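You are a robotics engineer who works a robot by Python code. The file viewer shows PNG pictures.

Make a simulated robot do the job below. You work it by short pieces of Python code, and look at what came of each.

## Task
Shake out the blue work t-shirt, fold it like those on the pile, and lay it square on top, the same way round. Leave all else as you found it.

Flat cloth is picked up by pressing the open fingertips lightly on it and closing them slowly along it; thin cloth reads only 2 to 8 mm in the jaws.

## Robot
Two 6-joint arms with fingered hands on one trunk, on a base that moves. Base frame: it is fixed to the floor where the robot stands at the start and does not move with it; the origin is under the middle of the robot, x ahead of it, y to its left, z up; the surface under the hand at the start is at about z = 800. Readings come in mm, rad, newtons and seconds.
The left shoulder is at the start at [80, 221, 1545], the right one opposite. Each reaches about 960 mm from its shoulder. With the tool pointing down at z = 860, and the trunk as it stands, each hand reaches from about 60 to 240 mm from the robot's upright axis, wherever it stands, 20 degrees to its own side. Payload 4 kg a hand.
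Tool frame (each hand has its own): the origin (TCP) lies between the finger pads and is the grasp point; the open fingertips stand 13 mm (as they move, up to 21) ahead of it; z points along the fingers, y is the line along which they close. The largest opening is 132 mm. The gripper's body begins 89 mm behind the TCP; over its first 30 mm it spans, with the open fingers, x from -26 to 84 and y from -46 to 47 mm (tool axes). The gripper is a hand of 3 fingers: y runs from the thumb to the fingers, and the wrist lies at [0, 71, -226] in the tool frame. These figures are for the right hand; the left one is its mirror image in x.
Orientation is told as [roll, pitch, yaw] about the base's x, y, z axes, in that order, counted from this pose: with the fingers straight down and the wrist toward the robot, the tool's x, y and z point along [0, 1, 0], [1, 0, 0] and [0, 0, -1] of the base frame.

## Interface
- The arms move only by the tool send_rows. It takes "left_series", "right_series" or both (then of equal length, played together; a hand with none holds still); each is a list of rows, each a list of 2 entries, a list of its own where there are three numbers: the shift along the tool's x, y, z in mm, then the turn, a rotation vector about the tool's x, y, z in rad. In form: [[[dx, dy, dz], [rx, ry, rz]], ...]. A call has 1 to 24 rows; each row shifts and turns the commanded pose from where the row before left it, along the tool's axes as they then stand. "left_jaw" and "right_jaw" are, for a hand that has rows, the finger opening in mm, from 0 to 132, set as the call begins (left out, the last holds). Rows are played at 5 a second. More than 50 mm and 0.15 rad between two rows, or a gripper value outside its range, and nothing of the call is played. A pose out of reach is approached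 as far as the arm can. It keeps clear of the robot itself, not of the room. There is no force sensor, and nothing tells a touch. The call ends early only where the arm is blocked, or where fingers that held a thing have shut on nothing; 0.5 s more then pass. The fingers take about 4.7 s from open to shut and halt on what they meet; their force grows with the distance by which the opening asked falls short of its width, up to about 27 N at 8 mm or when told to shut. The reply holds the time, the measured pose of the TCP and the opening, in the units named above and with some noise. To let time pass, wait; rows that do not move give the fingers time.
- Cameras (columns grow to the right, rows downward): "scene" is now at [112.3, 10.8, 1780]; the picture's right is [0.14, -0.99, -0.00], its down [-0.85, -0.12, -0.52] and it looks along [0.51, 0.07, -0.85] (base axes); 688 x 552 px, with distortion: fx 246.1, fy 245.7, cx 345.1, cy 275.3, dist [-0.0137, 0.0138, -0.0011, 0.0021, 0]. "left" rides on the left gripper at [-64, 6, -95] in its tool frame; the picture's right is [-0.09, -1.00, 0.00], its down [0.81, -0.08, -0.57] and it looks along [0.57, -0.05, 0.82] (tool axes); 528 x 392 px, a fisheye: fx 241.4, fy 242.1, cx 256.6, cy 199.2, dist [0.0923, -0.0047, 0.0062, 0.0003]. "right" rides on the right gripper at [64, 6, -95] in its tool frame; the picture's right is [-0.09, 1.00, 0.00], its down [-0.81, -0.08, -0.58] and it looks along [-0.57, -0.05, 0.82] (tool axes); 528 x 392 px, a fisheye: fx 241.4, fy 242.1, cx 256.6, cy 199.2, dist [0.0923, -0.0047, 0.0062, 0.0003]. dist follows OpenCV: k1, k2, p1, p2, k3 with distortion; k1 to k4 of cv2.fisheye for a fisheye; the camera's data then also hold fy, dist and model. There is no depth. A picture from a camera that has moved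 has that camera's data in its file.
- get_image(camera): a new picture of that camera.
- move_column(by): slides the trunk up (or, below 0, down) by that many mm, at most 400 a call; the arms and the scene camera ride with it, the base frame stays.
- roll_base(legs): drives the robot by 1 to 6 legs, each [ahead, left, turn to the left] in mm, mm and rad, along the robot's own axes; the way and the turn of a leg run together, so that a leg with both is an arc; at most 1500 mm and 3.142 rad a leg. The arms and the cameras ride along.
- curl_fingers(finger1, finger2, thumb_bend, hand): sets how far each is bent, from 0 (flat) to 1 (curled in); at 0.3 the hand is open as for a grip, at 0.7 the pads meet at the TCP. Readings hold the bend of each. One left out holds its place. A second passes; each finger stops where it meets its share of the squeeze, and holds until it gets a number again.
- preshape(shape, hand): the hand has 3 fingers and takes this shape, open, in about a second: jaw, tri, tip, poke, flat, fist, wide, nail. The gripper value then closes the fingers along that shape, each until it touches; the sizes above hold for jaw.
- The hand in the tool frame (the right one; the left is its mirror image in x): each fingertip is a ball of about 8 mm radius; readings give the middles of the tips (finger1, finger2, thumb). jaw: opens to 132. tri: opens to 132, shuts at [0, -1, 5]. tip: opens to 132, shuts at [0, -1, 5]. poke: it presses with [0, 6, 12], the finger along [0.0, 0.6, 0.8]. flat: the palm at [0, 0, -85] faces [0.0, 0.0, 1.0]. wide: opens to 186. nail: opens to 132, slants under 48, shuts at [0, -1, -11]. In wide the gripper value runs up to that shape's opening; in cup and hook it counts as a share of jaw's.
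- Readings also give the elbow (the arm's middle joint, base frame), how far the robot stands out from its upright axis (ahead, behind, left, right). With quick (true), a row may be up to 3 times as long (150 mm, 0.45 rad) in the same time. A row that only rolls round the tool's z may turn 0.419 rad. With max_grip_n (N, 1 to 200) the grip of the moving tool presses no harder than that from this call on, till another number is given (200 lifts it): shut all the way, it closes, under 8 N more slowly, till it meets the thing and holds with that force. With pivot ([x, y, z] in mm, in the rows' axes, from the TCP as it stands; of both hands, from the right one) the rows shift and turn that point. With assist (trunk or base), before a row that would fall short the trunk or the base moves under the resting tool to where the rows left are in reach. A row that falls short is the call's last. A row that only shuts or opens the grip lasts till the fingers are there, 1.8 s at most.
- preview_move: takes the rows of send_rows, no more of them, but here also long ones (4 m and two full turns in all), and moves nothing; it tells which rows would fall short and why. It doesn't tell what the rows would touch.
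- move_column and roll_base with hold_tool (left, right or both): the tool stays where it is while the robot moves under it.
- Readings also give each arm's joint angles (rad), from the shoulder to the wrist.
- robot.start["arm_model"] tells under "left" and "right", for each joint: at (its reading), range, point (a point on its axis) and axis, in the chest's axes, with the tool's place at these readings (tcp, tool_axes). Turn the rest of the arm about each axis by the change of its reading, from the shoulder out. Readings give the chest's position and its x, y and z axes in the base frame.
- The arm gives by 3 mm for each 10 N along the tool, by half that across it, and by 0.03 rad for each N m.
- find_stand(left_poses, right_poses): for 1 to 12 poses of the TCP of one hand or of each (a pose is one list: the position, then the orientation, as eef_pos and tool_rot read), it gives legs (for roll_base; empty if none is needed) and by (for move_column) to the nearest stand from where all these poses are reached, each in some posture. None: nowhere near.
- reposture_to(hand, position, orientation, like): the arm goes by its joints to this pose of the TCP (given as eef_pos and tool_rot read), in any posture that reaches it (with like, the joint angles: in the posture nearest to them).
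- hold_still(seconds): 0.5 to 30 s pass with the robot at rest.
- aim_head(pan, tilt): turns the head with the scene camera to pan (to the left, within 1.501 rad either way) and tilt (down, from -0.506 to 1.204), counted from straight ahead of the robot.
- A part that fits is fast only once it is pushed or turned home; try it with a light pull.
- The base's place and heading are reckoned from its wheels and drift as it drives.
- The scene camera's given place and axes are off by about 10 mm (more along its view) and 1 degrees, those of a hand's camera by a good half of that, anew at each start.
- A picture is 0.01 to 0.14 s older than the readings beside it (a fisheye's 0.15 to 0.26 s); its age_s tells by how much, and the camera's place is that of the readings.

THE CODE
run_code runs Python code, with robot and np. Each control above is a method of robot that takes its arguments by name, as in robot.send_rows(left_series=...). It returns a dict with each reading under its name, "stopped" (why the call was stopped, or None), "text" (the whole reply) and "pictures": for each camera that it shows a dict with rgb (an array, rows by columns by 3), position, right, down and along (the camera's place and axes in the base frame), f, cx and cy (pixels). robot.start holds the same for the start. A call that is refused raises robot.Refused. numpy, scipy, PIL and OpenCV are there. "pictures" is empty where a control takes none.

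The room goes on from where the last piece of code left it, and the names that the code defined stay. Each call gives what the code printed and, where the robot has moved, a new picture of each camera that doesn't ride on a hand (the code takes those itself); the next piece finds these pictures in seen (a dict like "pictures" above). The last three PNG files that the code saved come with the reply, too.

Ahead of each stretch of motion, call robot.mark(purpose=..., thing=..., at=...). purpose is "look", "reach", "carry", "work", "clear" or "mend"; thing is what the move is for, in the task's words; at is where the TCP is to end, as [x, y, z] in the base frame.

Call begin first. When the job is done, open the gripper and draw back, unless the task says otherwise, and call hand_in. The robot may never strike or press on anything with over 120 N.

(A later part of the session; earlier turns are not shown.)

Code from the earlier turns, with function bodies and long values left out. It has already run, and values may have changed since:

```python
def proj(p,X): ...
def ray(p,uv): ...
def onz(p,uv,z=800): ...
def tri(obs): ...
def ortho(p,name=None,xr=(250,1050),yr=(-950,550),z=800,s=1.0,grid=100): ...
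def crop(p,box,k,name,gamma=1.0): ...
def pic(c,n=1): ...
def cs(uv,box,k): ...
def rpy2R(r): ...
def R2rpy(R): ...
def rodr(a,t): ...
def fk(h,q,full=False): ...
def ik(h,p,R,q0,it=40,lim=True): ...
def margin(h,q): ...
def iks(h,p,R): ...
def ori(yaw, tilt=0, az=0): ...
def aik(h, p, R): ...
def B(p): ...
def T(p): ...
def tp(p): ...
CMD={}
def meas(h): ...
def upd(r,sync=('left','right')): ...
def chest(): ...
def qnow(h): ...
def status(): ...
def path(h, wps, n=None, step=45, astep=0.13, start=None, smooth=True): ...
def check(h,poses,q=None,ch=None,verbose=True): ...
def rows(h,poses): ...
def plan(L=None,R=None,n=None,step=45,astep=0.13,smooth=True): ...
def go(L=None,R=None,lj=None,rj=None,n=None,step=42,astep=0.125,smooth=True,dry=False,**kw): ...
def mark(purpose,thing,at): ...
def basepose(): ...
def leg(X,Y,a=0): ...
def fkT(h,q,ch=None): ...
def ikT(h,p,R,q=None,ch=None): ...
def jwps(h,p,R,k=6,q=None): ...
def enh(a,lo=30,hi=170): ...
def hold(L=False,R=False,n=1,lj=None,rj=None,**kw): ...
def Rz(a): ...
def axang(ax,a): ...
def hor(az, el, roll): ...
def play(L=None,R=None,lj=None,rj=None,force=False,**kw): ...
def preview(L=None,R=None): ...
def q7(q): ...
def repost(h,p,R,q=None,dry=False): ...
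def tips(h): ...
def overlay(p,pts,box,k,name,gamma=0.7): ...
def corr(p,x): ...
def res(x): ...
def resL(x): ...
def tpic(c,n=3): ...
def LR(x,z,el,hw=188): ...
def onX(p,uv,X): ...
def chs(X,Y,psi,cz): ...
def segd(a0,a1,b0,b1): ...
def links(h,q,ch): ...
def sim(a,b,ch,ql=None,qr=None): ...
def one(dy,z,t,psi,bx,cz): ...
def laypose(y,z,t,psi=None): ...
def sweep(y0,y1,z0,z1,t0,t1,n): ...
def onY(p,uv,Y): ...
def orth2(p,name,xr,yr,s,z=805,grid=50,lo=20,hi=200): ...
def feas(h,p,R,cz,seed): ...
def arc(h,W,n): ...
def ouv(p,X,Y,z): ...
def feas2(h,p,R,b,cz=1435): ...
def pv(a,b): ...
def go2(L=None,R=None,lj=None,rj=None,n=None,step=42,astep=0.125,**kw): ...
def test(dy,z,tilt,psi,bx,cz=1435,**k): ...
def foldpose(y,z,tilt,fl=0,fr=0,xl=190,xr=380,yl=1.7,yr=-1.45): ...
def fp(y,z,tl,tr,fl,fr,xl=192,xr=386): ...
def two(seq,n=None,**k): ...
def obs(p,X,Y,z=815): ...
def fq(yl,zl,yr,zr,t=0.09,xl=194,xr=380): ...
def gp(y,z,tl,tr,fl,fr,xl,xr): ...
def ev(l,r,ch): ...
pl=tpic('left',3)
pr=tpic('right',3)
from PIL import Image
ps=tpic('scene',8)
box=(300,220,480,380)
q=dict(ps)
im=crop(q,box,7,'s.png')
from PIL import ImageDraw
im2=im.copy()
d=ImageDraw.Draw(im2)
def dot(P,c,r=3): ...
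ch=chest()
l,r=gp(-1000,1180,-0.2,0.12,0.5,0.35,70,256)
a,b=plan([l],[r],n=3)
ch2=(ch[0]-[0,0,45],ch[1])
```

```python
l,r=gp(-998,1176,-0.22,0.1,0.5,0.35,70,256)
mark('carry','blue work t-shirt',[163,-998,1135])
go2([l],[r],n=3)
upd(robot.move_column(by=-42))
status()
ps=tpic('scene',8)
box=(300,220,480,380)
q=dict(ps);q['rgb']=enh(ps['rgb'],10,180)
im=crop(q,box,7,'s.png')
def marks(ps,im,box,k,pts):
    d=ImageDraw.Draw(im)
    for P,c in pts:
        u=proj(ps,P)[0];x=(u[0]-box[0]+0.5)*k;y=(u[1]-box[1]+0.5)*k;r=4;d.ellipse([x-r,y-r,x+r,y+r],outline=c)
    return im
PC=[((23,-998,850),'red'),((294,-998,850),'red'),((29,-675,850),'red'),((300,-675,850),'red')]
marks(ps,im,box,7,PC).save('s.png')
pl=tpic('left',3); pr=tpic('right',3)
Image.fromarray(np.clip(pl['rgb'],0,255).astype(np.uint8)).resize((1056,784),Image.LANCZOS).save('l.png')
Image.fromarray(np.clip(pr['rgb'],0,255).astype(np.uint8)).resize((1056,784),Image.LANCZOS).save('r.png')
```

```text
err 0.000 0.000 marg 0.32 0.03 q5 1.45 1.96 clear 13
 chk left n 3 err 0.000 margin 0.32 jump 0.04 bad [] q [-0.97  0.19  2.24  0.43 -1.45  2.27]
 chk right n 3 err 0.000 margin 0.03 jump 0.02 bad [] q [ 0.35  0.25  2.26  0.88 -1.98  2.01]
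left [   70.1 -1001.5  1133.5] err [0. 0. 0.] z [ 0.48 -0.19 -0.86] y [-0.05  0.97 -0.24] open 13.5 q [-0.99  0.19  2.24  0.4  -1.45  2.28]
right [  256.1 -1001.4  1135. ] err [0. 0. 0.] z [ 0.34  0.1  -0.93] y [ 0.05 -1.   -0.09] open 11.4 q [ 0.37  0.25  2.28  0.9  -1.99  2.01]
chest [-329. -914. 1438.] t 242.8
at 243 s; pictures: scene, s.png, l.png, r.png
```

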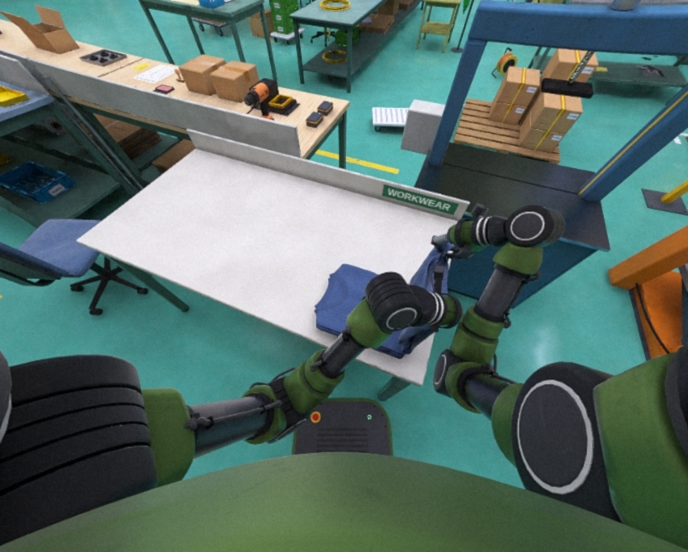

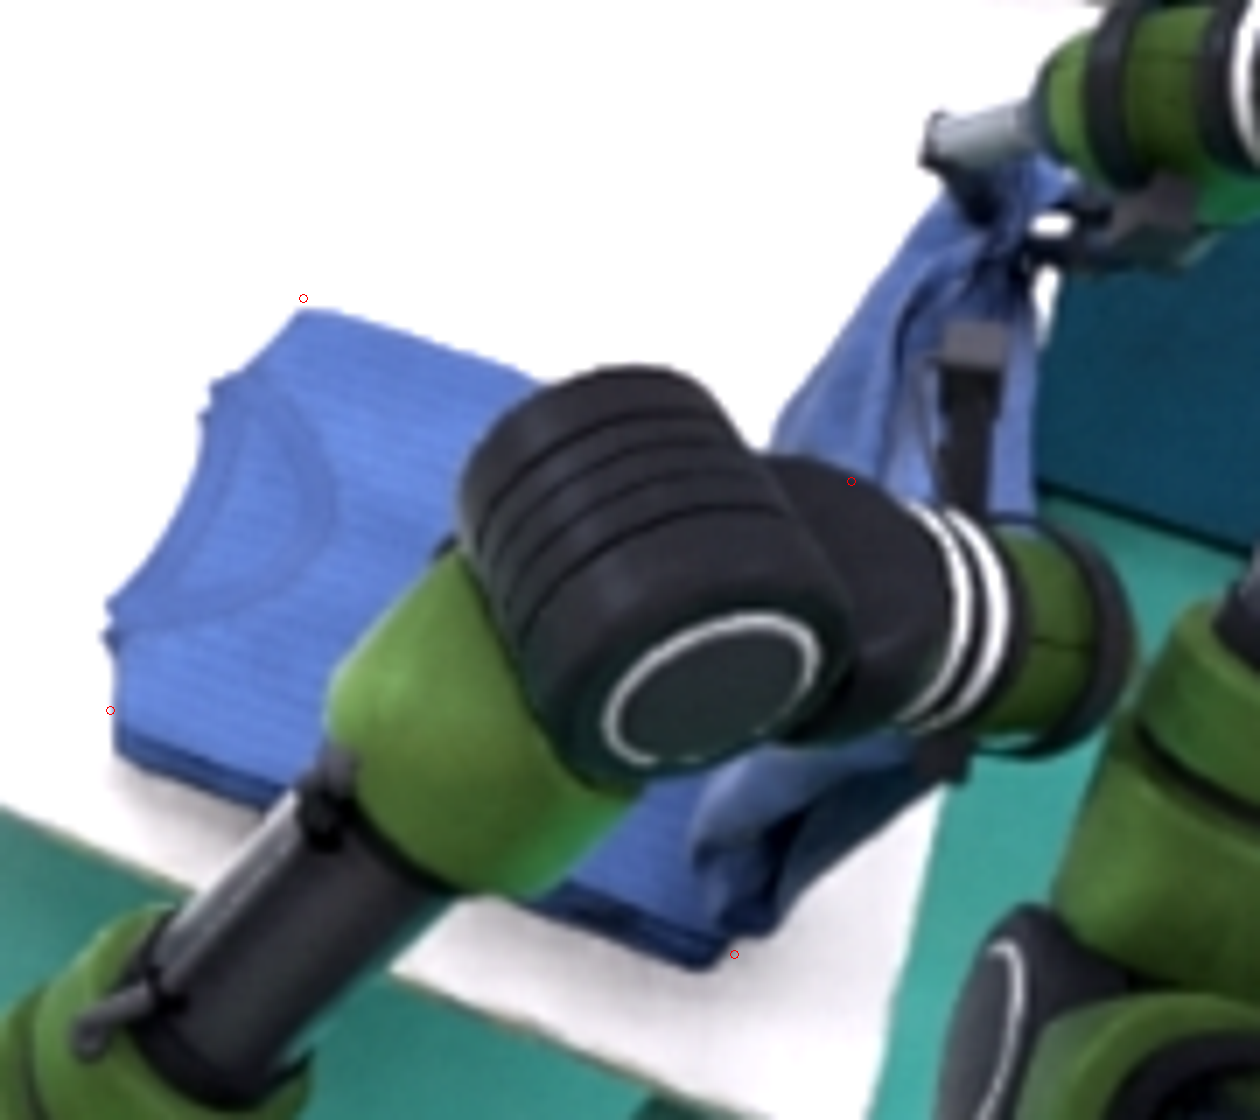

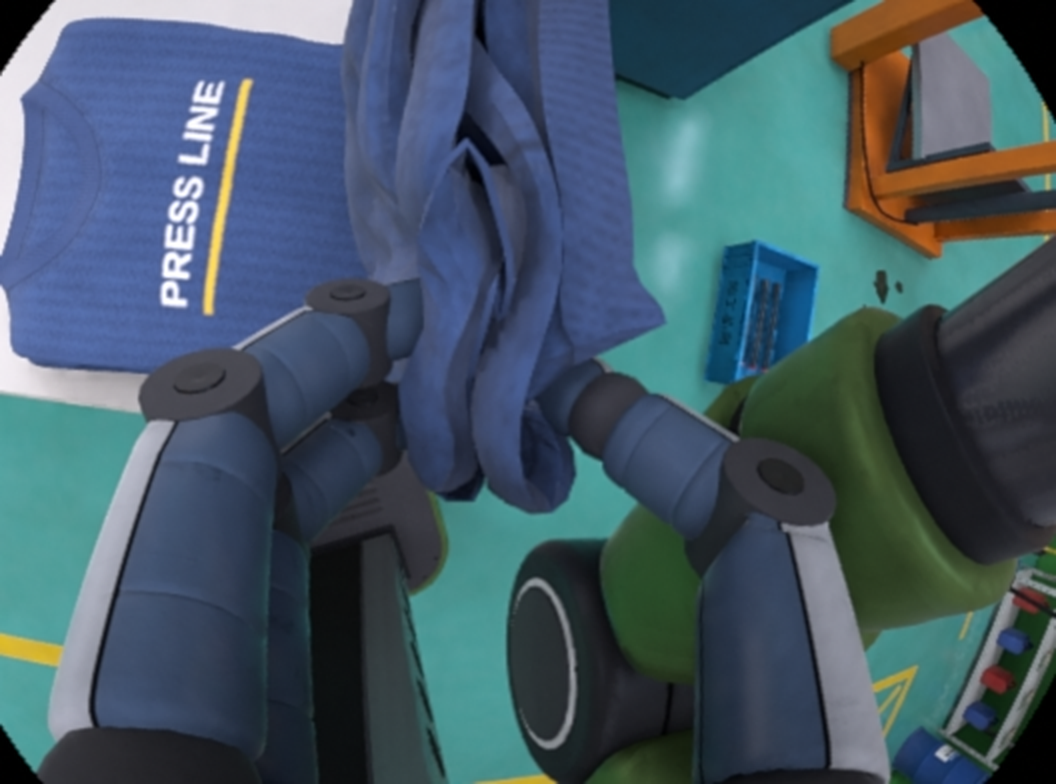

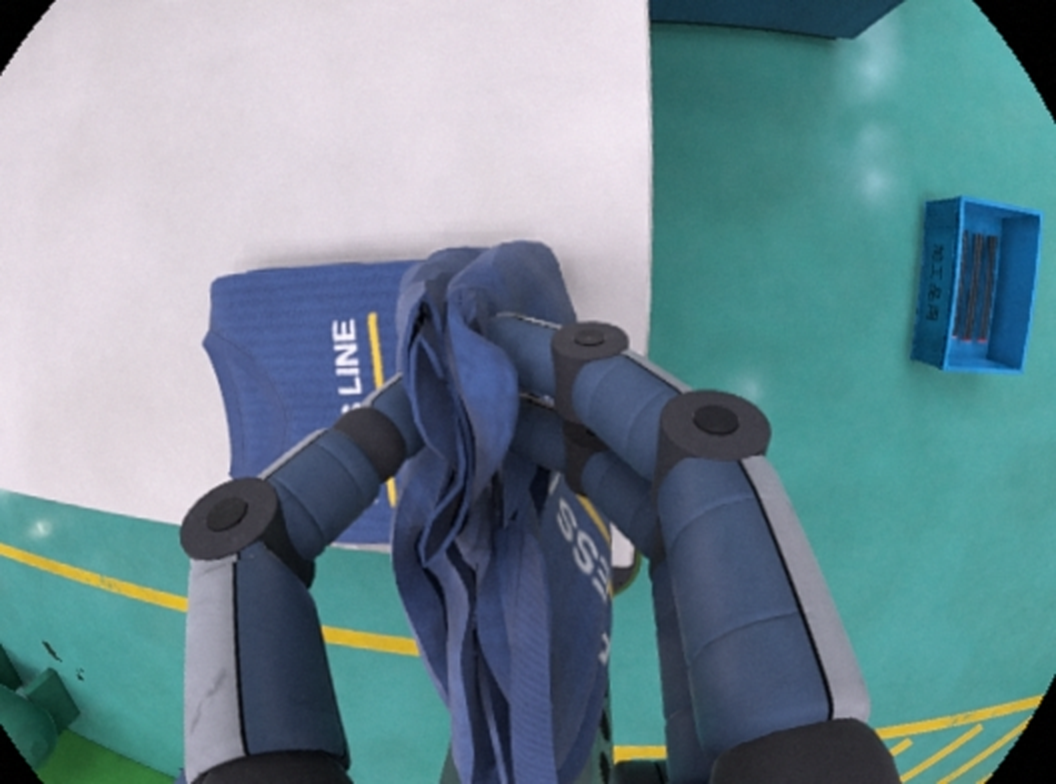

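```python
W=[gp(-940,1116,-0.27,0.0,0.43,0.32,70,256),gp(-875,1065,-0.32,-0.12,0.35,0.27,71,257),gp(-820,1005,-0.38,-0.25,0.27,0.22,71,257),gp(-772,947,-0.45,-0.38,0.18,0.18,72,258),gp(-738,902,-0.5,-0.5,0.1,0.15,72,258)]
a,b=plan([w[0] for w in W],[w[1] for w in W],n=15)
print(sim(a,b,chest())[0]); assert pv(a,b)
mark('carry','blue work t-shirt',[165,-738,902])
play(a,b)
status()
def look3(box=(280,215,460,375),k=7):
    global ps,pl,pr
    ps=tpic('scene',6)
    q=dict(ps);q['rgb']=enh(ps['rgb'],10,180)
    im=crop(q,box,k,'s.png')
    marks(ps,im,box,k,PC).save('s.png')
    pl=tpic('left',3); pr=tpic('right',3)
    Image.fromarray(np.clip(pl['rgb'],0,255).astype(np.uint8)).resize((1056,784),Image.LANCZOS).save('l.png')
    Image.fromarray(np.clip(pr['rgb'],0,255).astype(np.uint8)).resize((1056,784),Image.LANCZOS).save('r.png')
look3()
```

```text
err 0.000 0.000 marg 0.24 0.03 q5 1.46 1.46 clear 15
 chk left n 15 err 0.000 margin 0.24 jump 0.10 bad [] q [-0.08  0.05  1.63  1.22 -1.77  1.54]
 chk right n 15 err 0.000 margin 0.03 jump 0.15 bad [] q [-0.41  0.55  1.11  0.08 -1.46  2.22]
left [  72.5 -737.   901.9] err [ 0.5  1.  -0.1] z [ 0.1  -0.48 -0.87] y [-0.05  0.87 -0.48] open 13.1 q [-0.08  0.04  1.65  1.22 -1.77  1.54]
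right [ 258.9 -737.6  900.8] err [ 0.9  0.4 -1.2] z [ 0.15 -0.47 -0.87] y [ 0.05 -0.87  0.49] open 11.0 q [-0.41  0.54  1.14  0.08 -1.47  2.22]
chest [-330. -912. 1438.] t 247.8
at 248 s; pictures: scene, s.png, l.png, r.png
```

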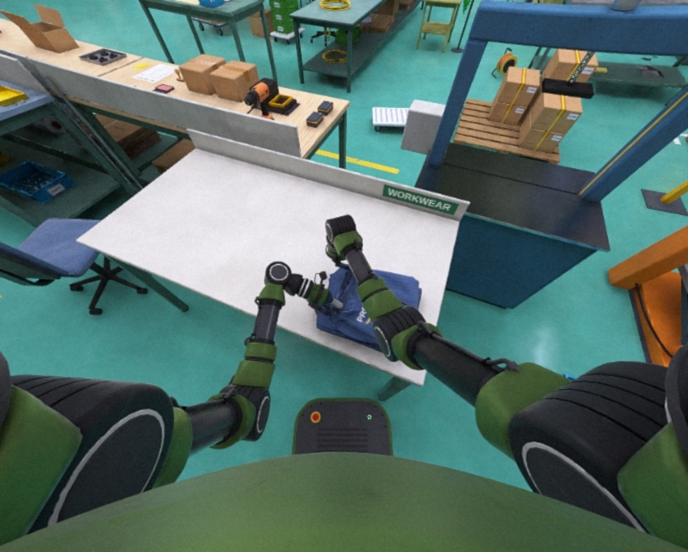

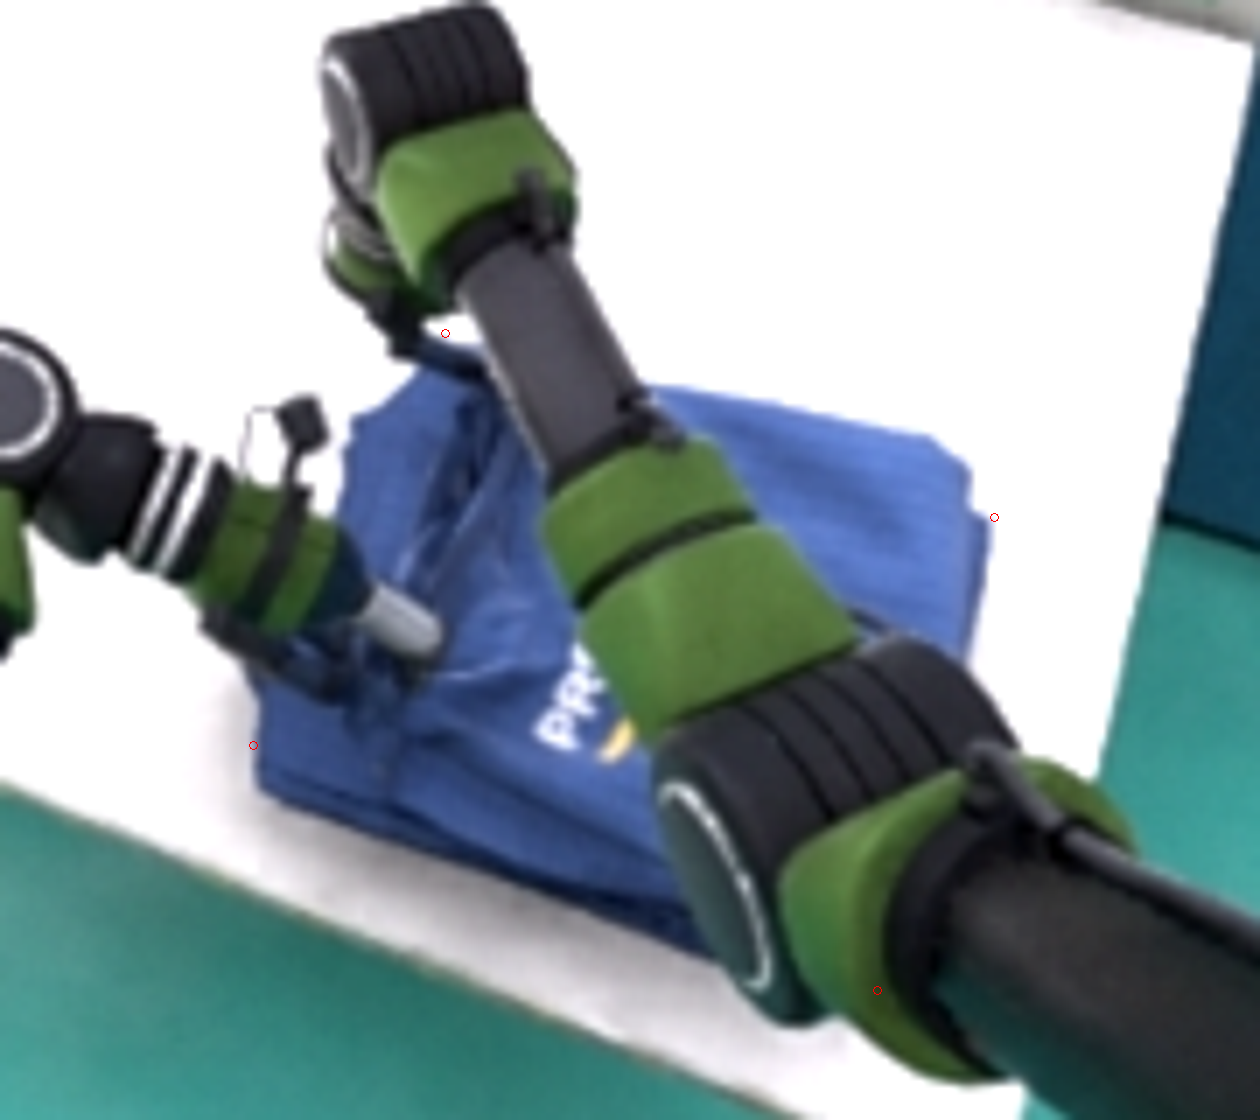

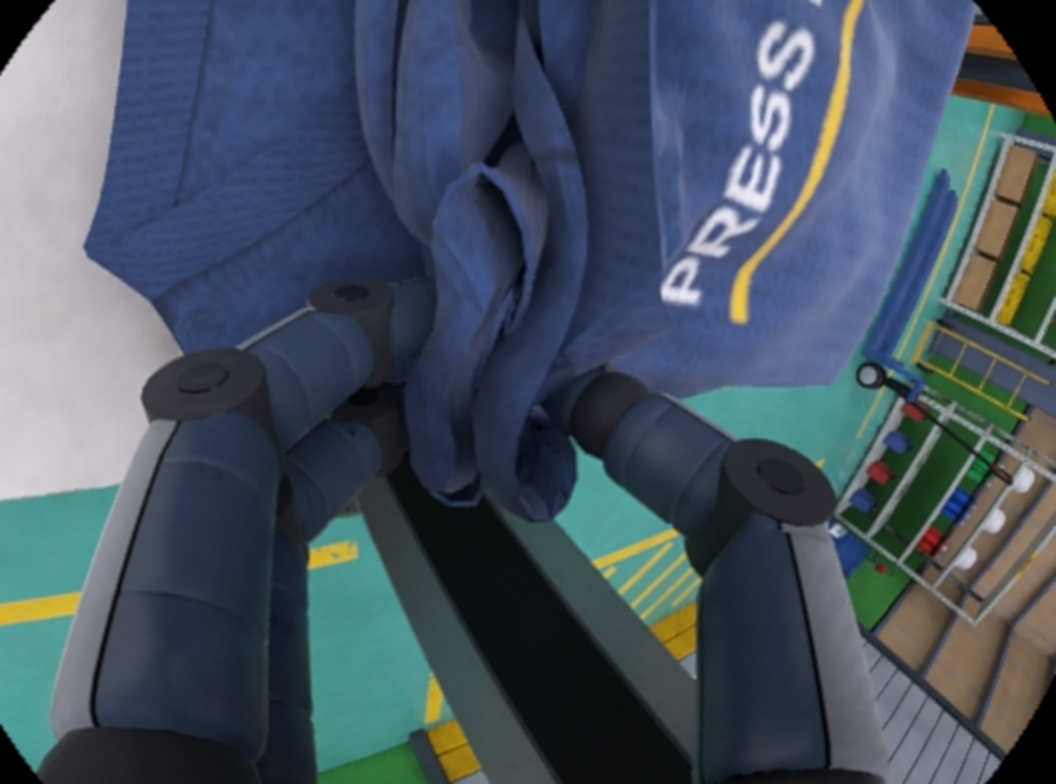

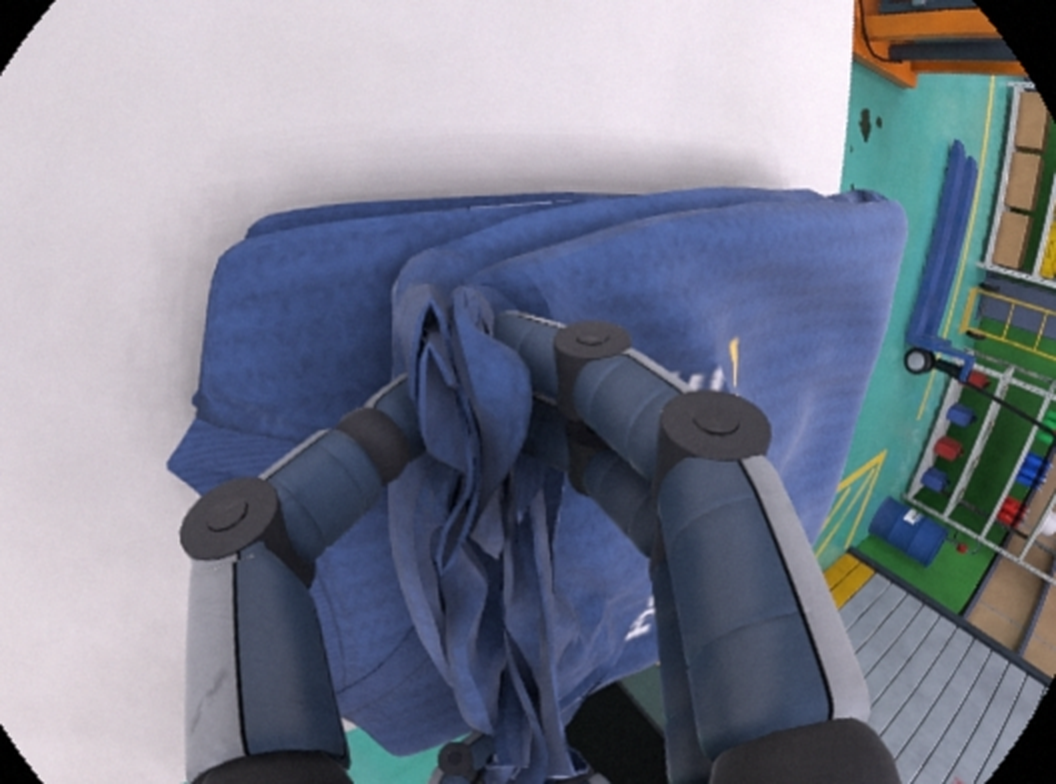

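```python
orth2(ps,'s.png',(-40,380),(-1080,-580),2.4,z=868,grid=50,lo=10,hi=180)
orth2(pl,'l.png',(-40,380),(-1080,-580),2.4,z=872,grid=50,lo=10,hi=200)
orth2(pr,'r.png',(-40,380),(-1080,-580),2.4,z=872,grid=50,lo=10,hi=200)
print(pl['position'],pr['position'])
box=(280,215,460,375)
for uv in [(930,437),(968,470),(968,510),(990,520),(972,650)]:
    print(uv,[onz(ps,cs(uv,box,7),z).round() for z in (850,870,885)])
# print ends
print(tri([(ps,cs((606,757),box,7)),(pl,cs((740,320),(0,0),2))]))
print(tri([(ps,cs((940,442),box,7)),(pr,cs((890,205),(0,0),2))]))
```

```text
[ 119.69172351 -682.2437117   984.44698917] [ 308.60573538 -689.52792164  993.2       ]
(930, 437) [array([ 332., -954.,  850.]), array([ 319., -952.,  870.]), array([ 308., -950.,  885.])]
(968, 470) [array([ 319., -978.,  850.]), array([ 305., -976.,  870.]), array([ 295., -974.,  885.])]
(968, 510) [array([ 294., -983.,  850.]), array([ 281., -981.,  870.]), array([ 271., -979.,  885.])]
(990, 520) [array([ 292., -996.,  850.]), array([ 279., -993.,  870.]), array([ 269., -991.,  885.])]
(972, 650) [array([  212., -1003.,   850.]), array([  201., -1000.,   870.]), array([ 193., -998.,  885.])]
(array([  72.31231324, -844.58509307,  888.92177895]), [np.float64(0.2312522301764352), np.float64(0.2334637376872915)])
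(array([ 300.91650202, -955.02234976,  892.35740234]), [np.float64(1.0025172214017688), np.float64(1.0048673330765057)])
at 248 s; pictures: s.png, l.png, r.png
```

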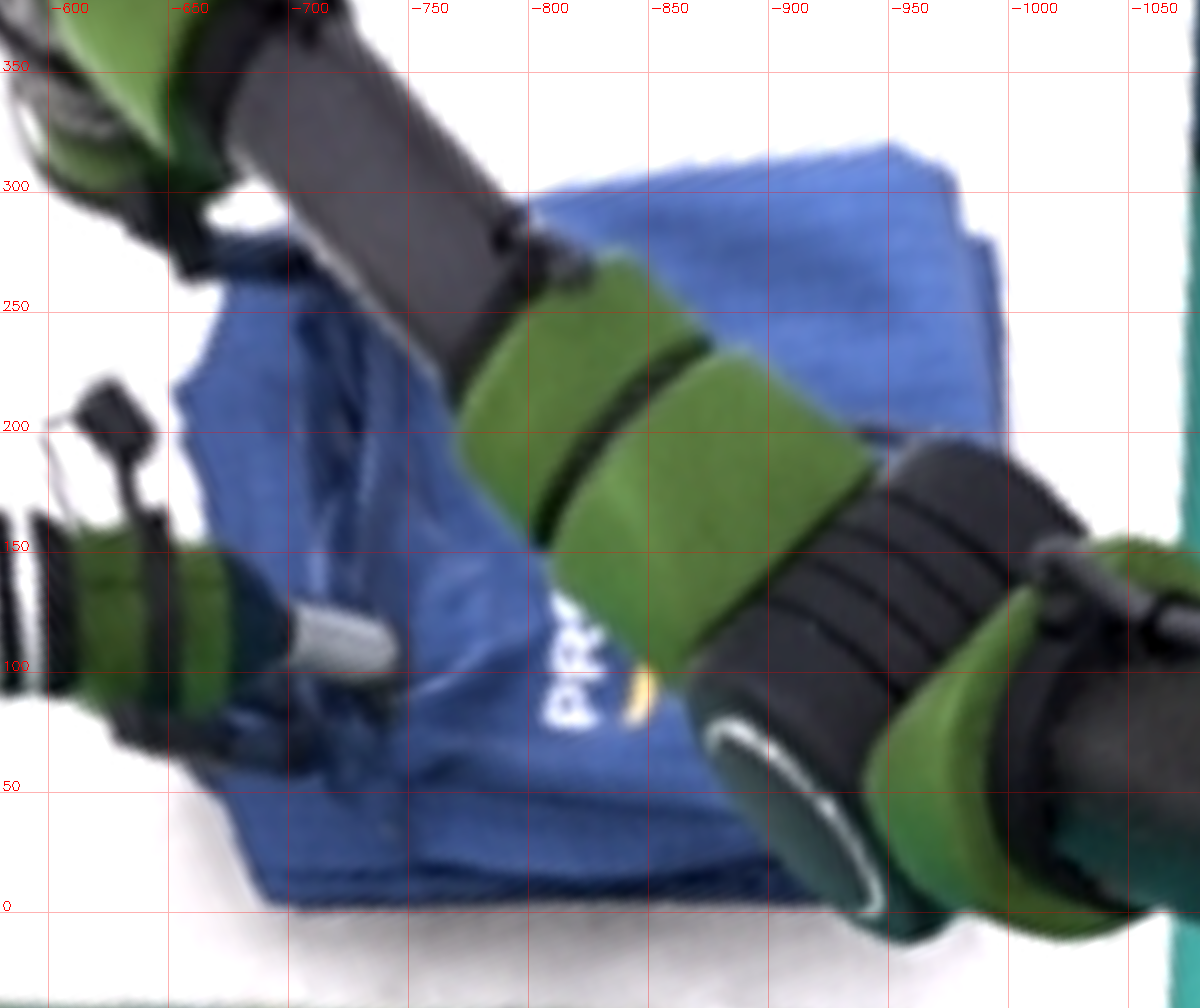

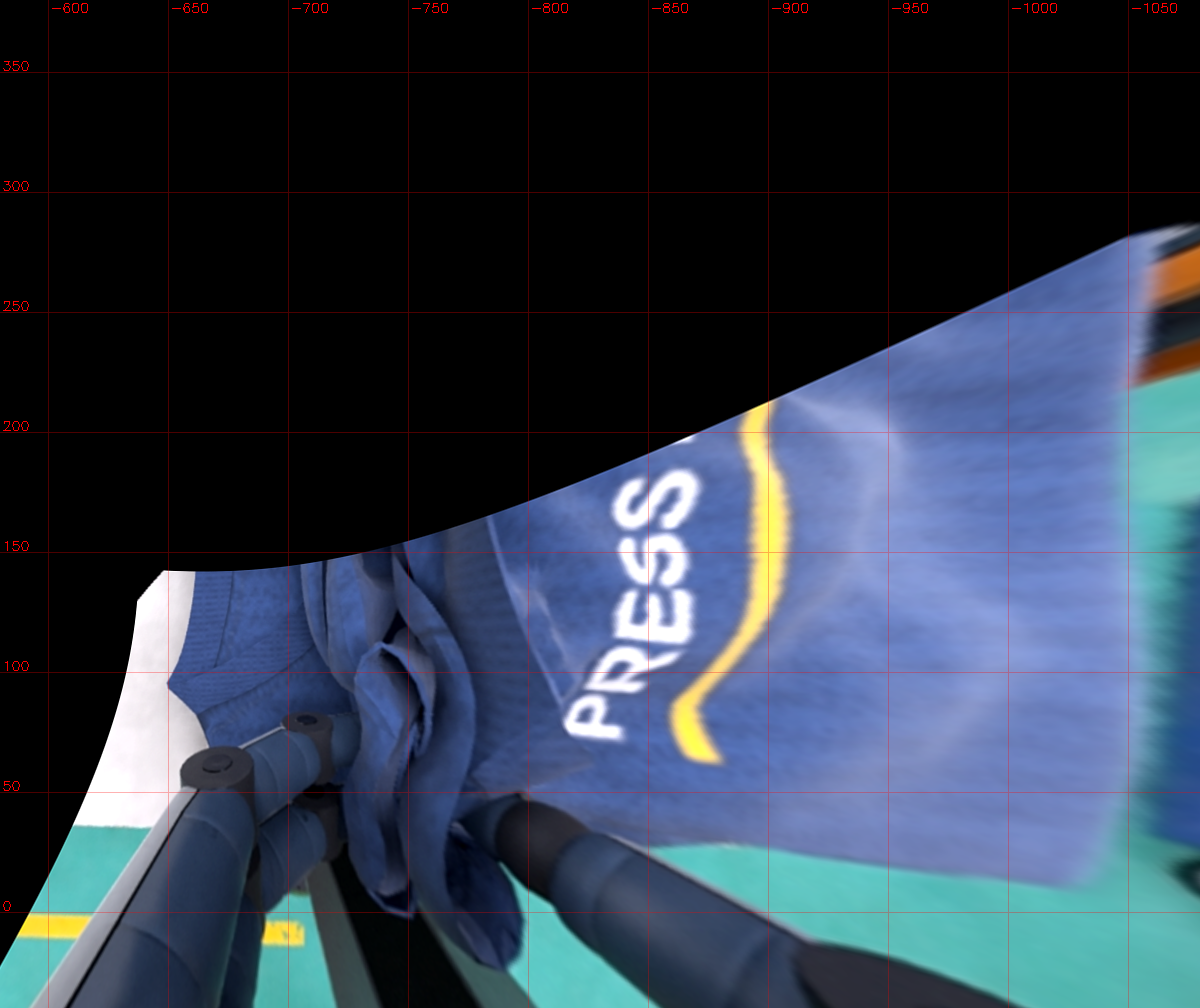

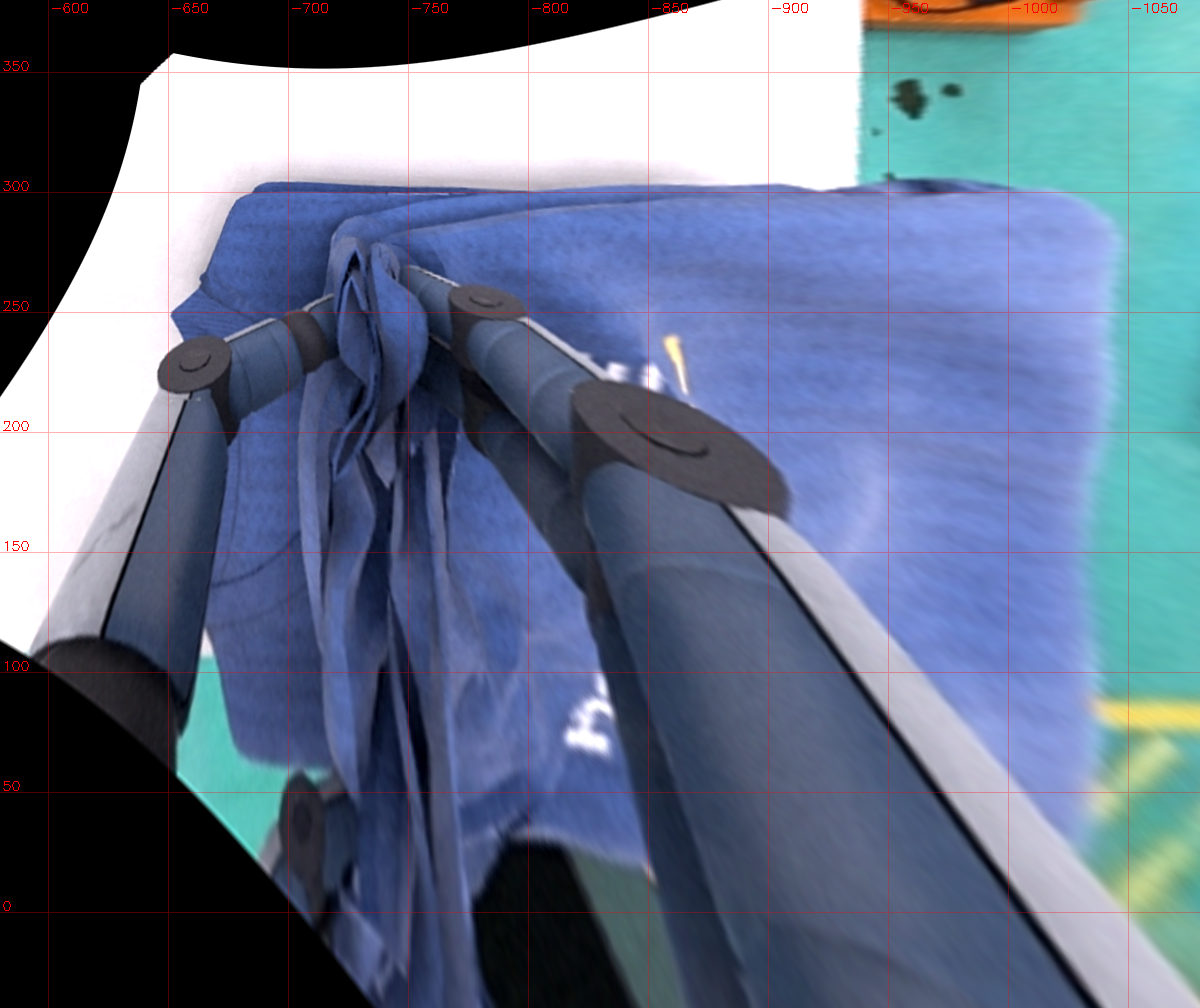

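```python
pl=tpic('left',8);pr=tpic('right',8)
q=dict(pl);q['rgb']=enh(pl['rgb'],10,170)
crop(q,(160,0,460,280),4,'l.png')
q=dict(pr);q['rgb']=enh(pr['rgb'],10,170)
crop(q,(150,100,400,392),4,'r.png')
ps=tpic('scene',10)
q=dict(ps);q['rgb']=enh(ps['rgb'],10,170)
crop(q,(310,260,390,345),14,'s.png')
```

```text
at 248 s; pictures: l.png, r.png, s.png
```

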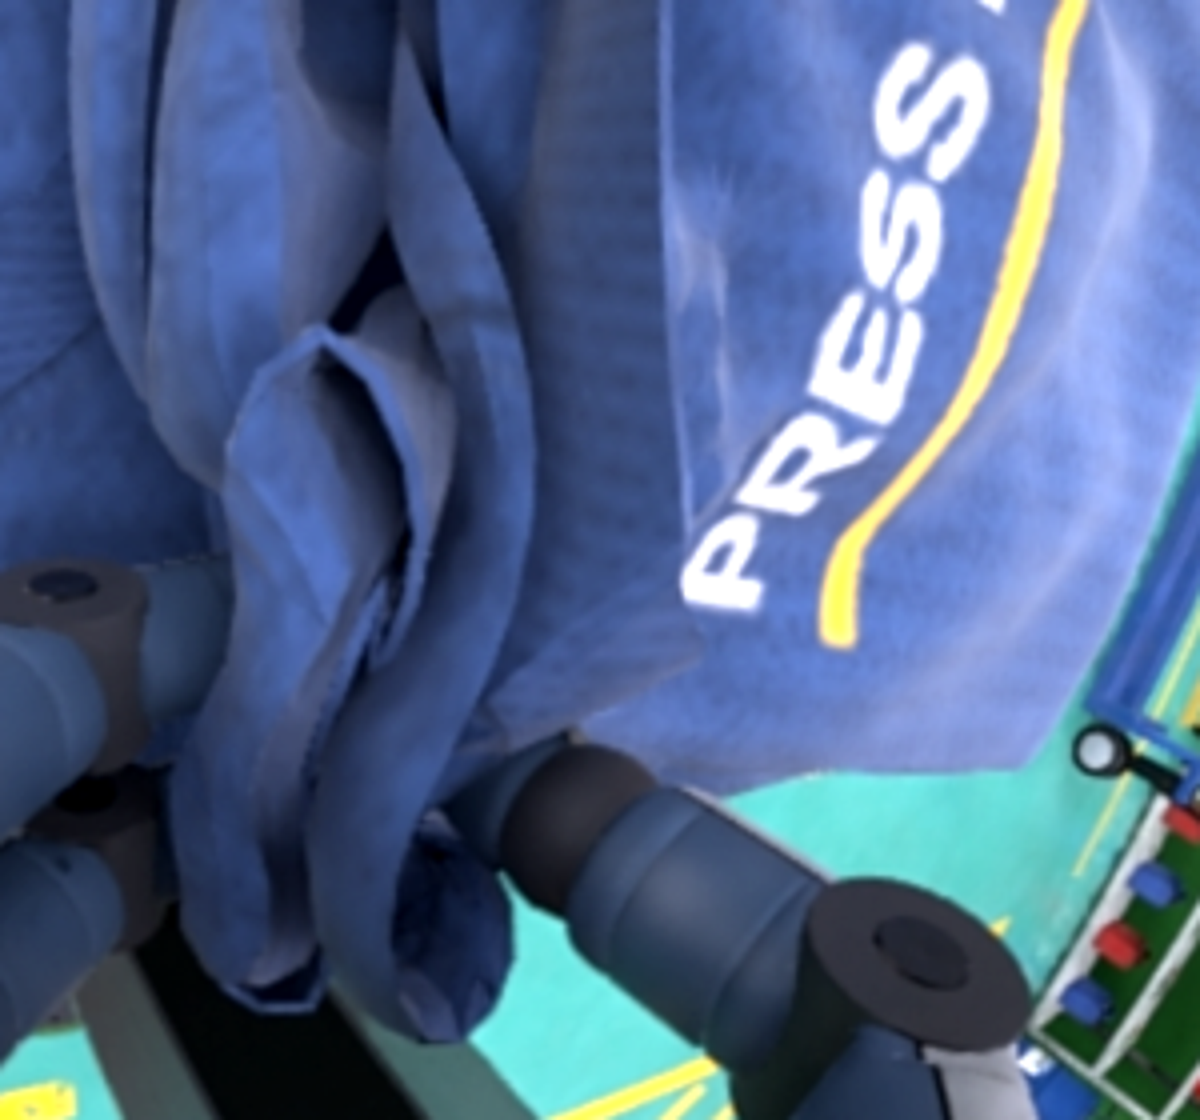

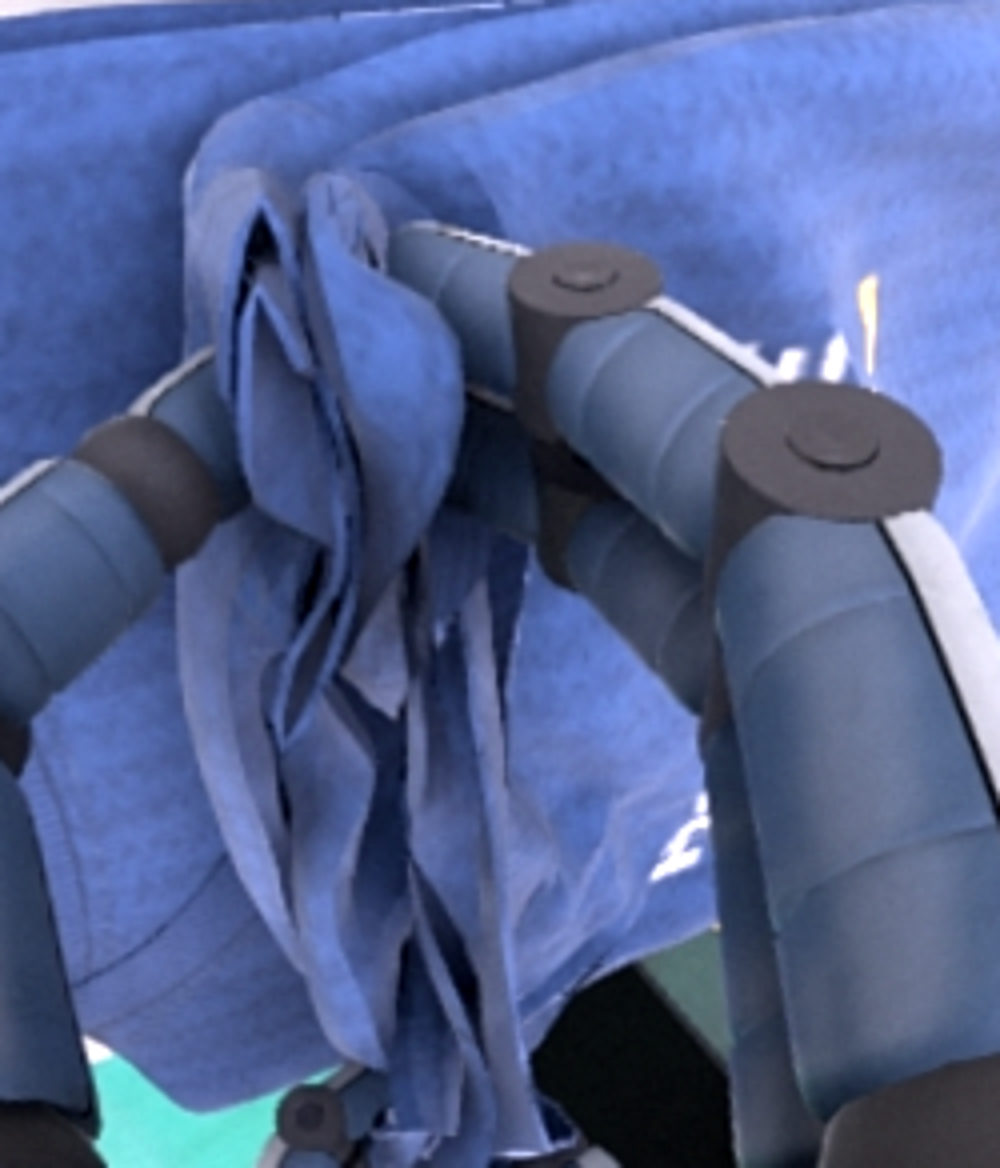

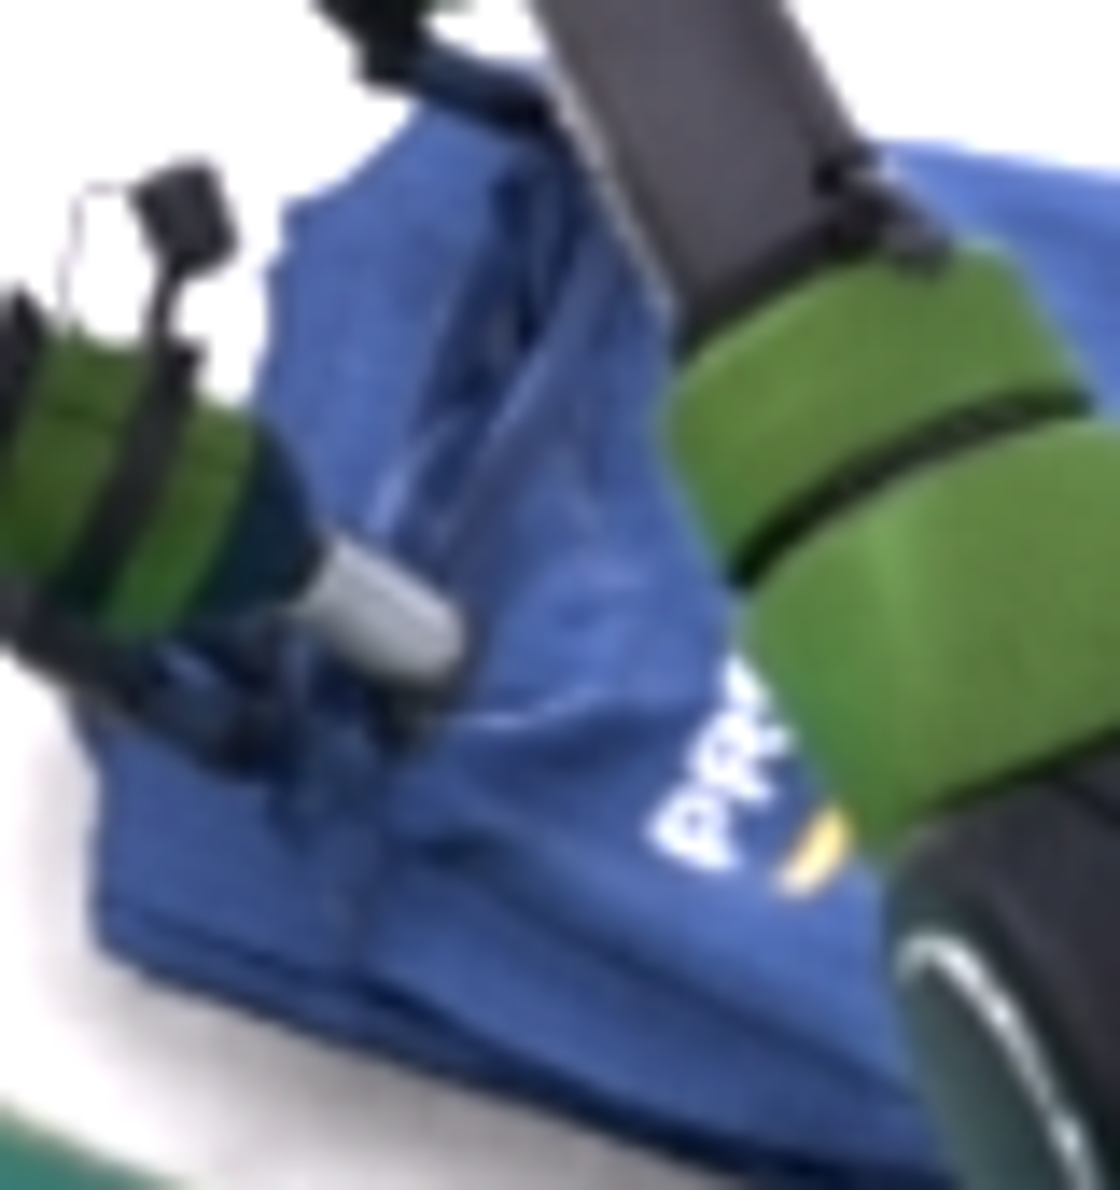

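```python
l,r=gp(-732,892,-0.5,-0.5,0.1,0.15,73,259)
mark('carry','blue work t-shirt',[165,-732,892])
go2([l],[r],n=2)
mark('clear','blue work t-shirt',[165,-690,965])
hold(True,True,n=1,lj=48,rj=48)
status()
W=[gp(-712,922,-0.47,-0.47,0.1,0.15,73,259),gp(-700,965,-0.3,-0.3,0.1,0.15,73,259)]
go2([w[0] for w in W],[w[1] for w in W],n=5)
status()
look3()
```

```text
err 0.000 0.000 marg 0.24 0.56 q5 1.76 1.42 clear 44
 chk left n 2 err 0.000 margin 0.24 jump 0.04 bad [] q [-0.07  0.06  1.59  1.21 -1.76  1.51]
 chk right n 2 err 0.000 margin 0.56 jump 0.05 bad [] q [-0.42  0.57  1.05  0.08 -1.42  2.22]
 chk left n 1 err 0.000 margin 0.24 jump 0.02 bad [] q [-0.07  0.06  1.59  1.21 -1.76  1.51]
 chk right n 1 err 0.000 margin 0.59 jump 0.03 bad [] q [-0.42  0.57  1.05  0.09 -1.42  2.22]
left [  73.9 -730.8  891.9] err [ 0.9  1.2 -0.1] z [ 0.1  -0.48 -0.87] y [-0.05  0.87 -0.49] open 48.6 q [-0.07  0.05  1.61  1.22 -1.77  1.51]
right [ 259.5 -731.6  890.5] err [ 0.5  0.4 -1.5] z [ 0.15 -0.47 -0.87] y [ 0.05 -0.87  0.49] open 36.1 q [-0.42  0.55  1.08  0.08 -1.43  2.22]
chest [-329. -912. 1438.] t 250.7
err 0.000 0.000 marg 0.11 0.49 q5 1.79 1.44 clear 44
 chk left n 5 err 0.000 margin 0.11 jump 0.08 bad [] q [-0.08  0.08  1.86  1.08 -1.9   1.72]
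 chk right n 5 err 0.000 margin 0.49 jump 0.08 bad [] q [-0.4   0.55  1.31  0.23 -1.52  2.24]
left [  73.7 -699.7  964.9] err [ 0.7  0.3 -0.1] z [ 0.11 -0.3  -0.95] y [-0.05  0.95 -0.3 ] open 48.6 q [-0.08  0.07  1.88  1.08 -1.9   1.72]
right [ 259.5 -700.   964.5] err [ 0.5  0.  -0.5] z [ 0.16 -0.29 -0.94] y [ 0.05 -0.95  0.3 ] open 49.0 q [-0.4   0.53  1.34  0.22 -1.53  2.24]
chest [-329. -912. 1438.] t 252.2
at 252 s; pictures: scene, s.png, l.png, r.png
```

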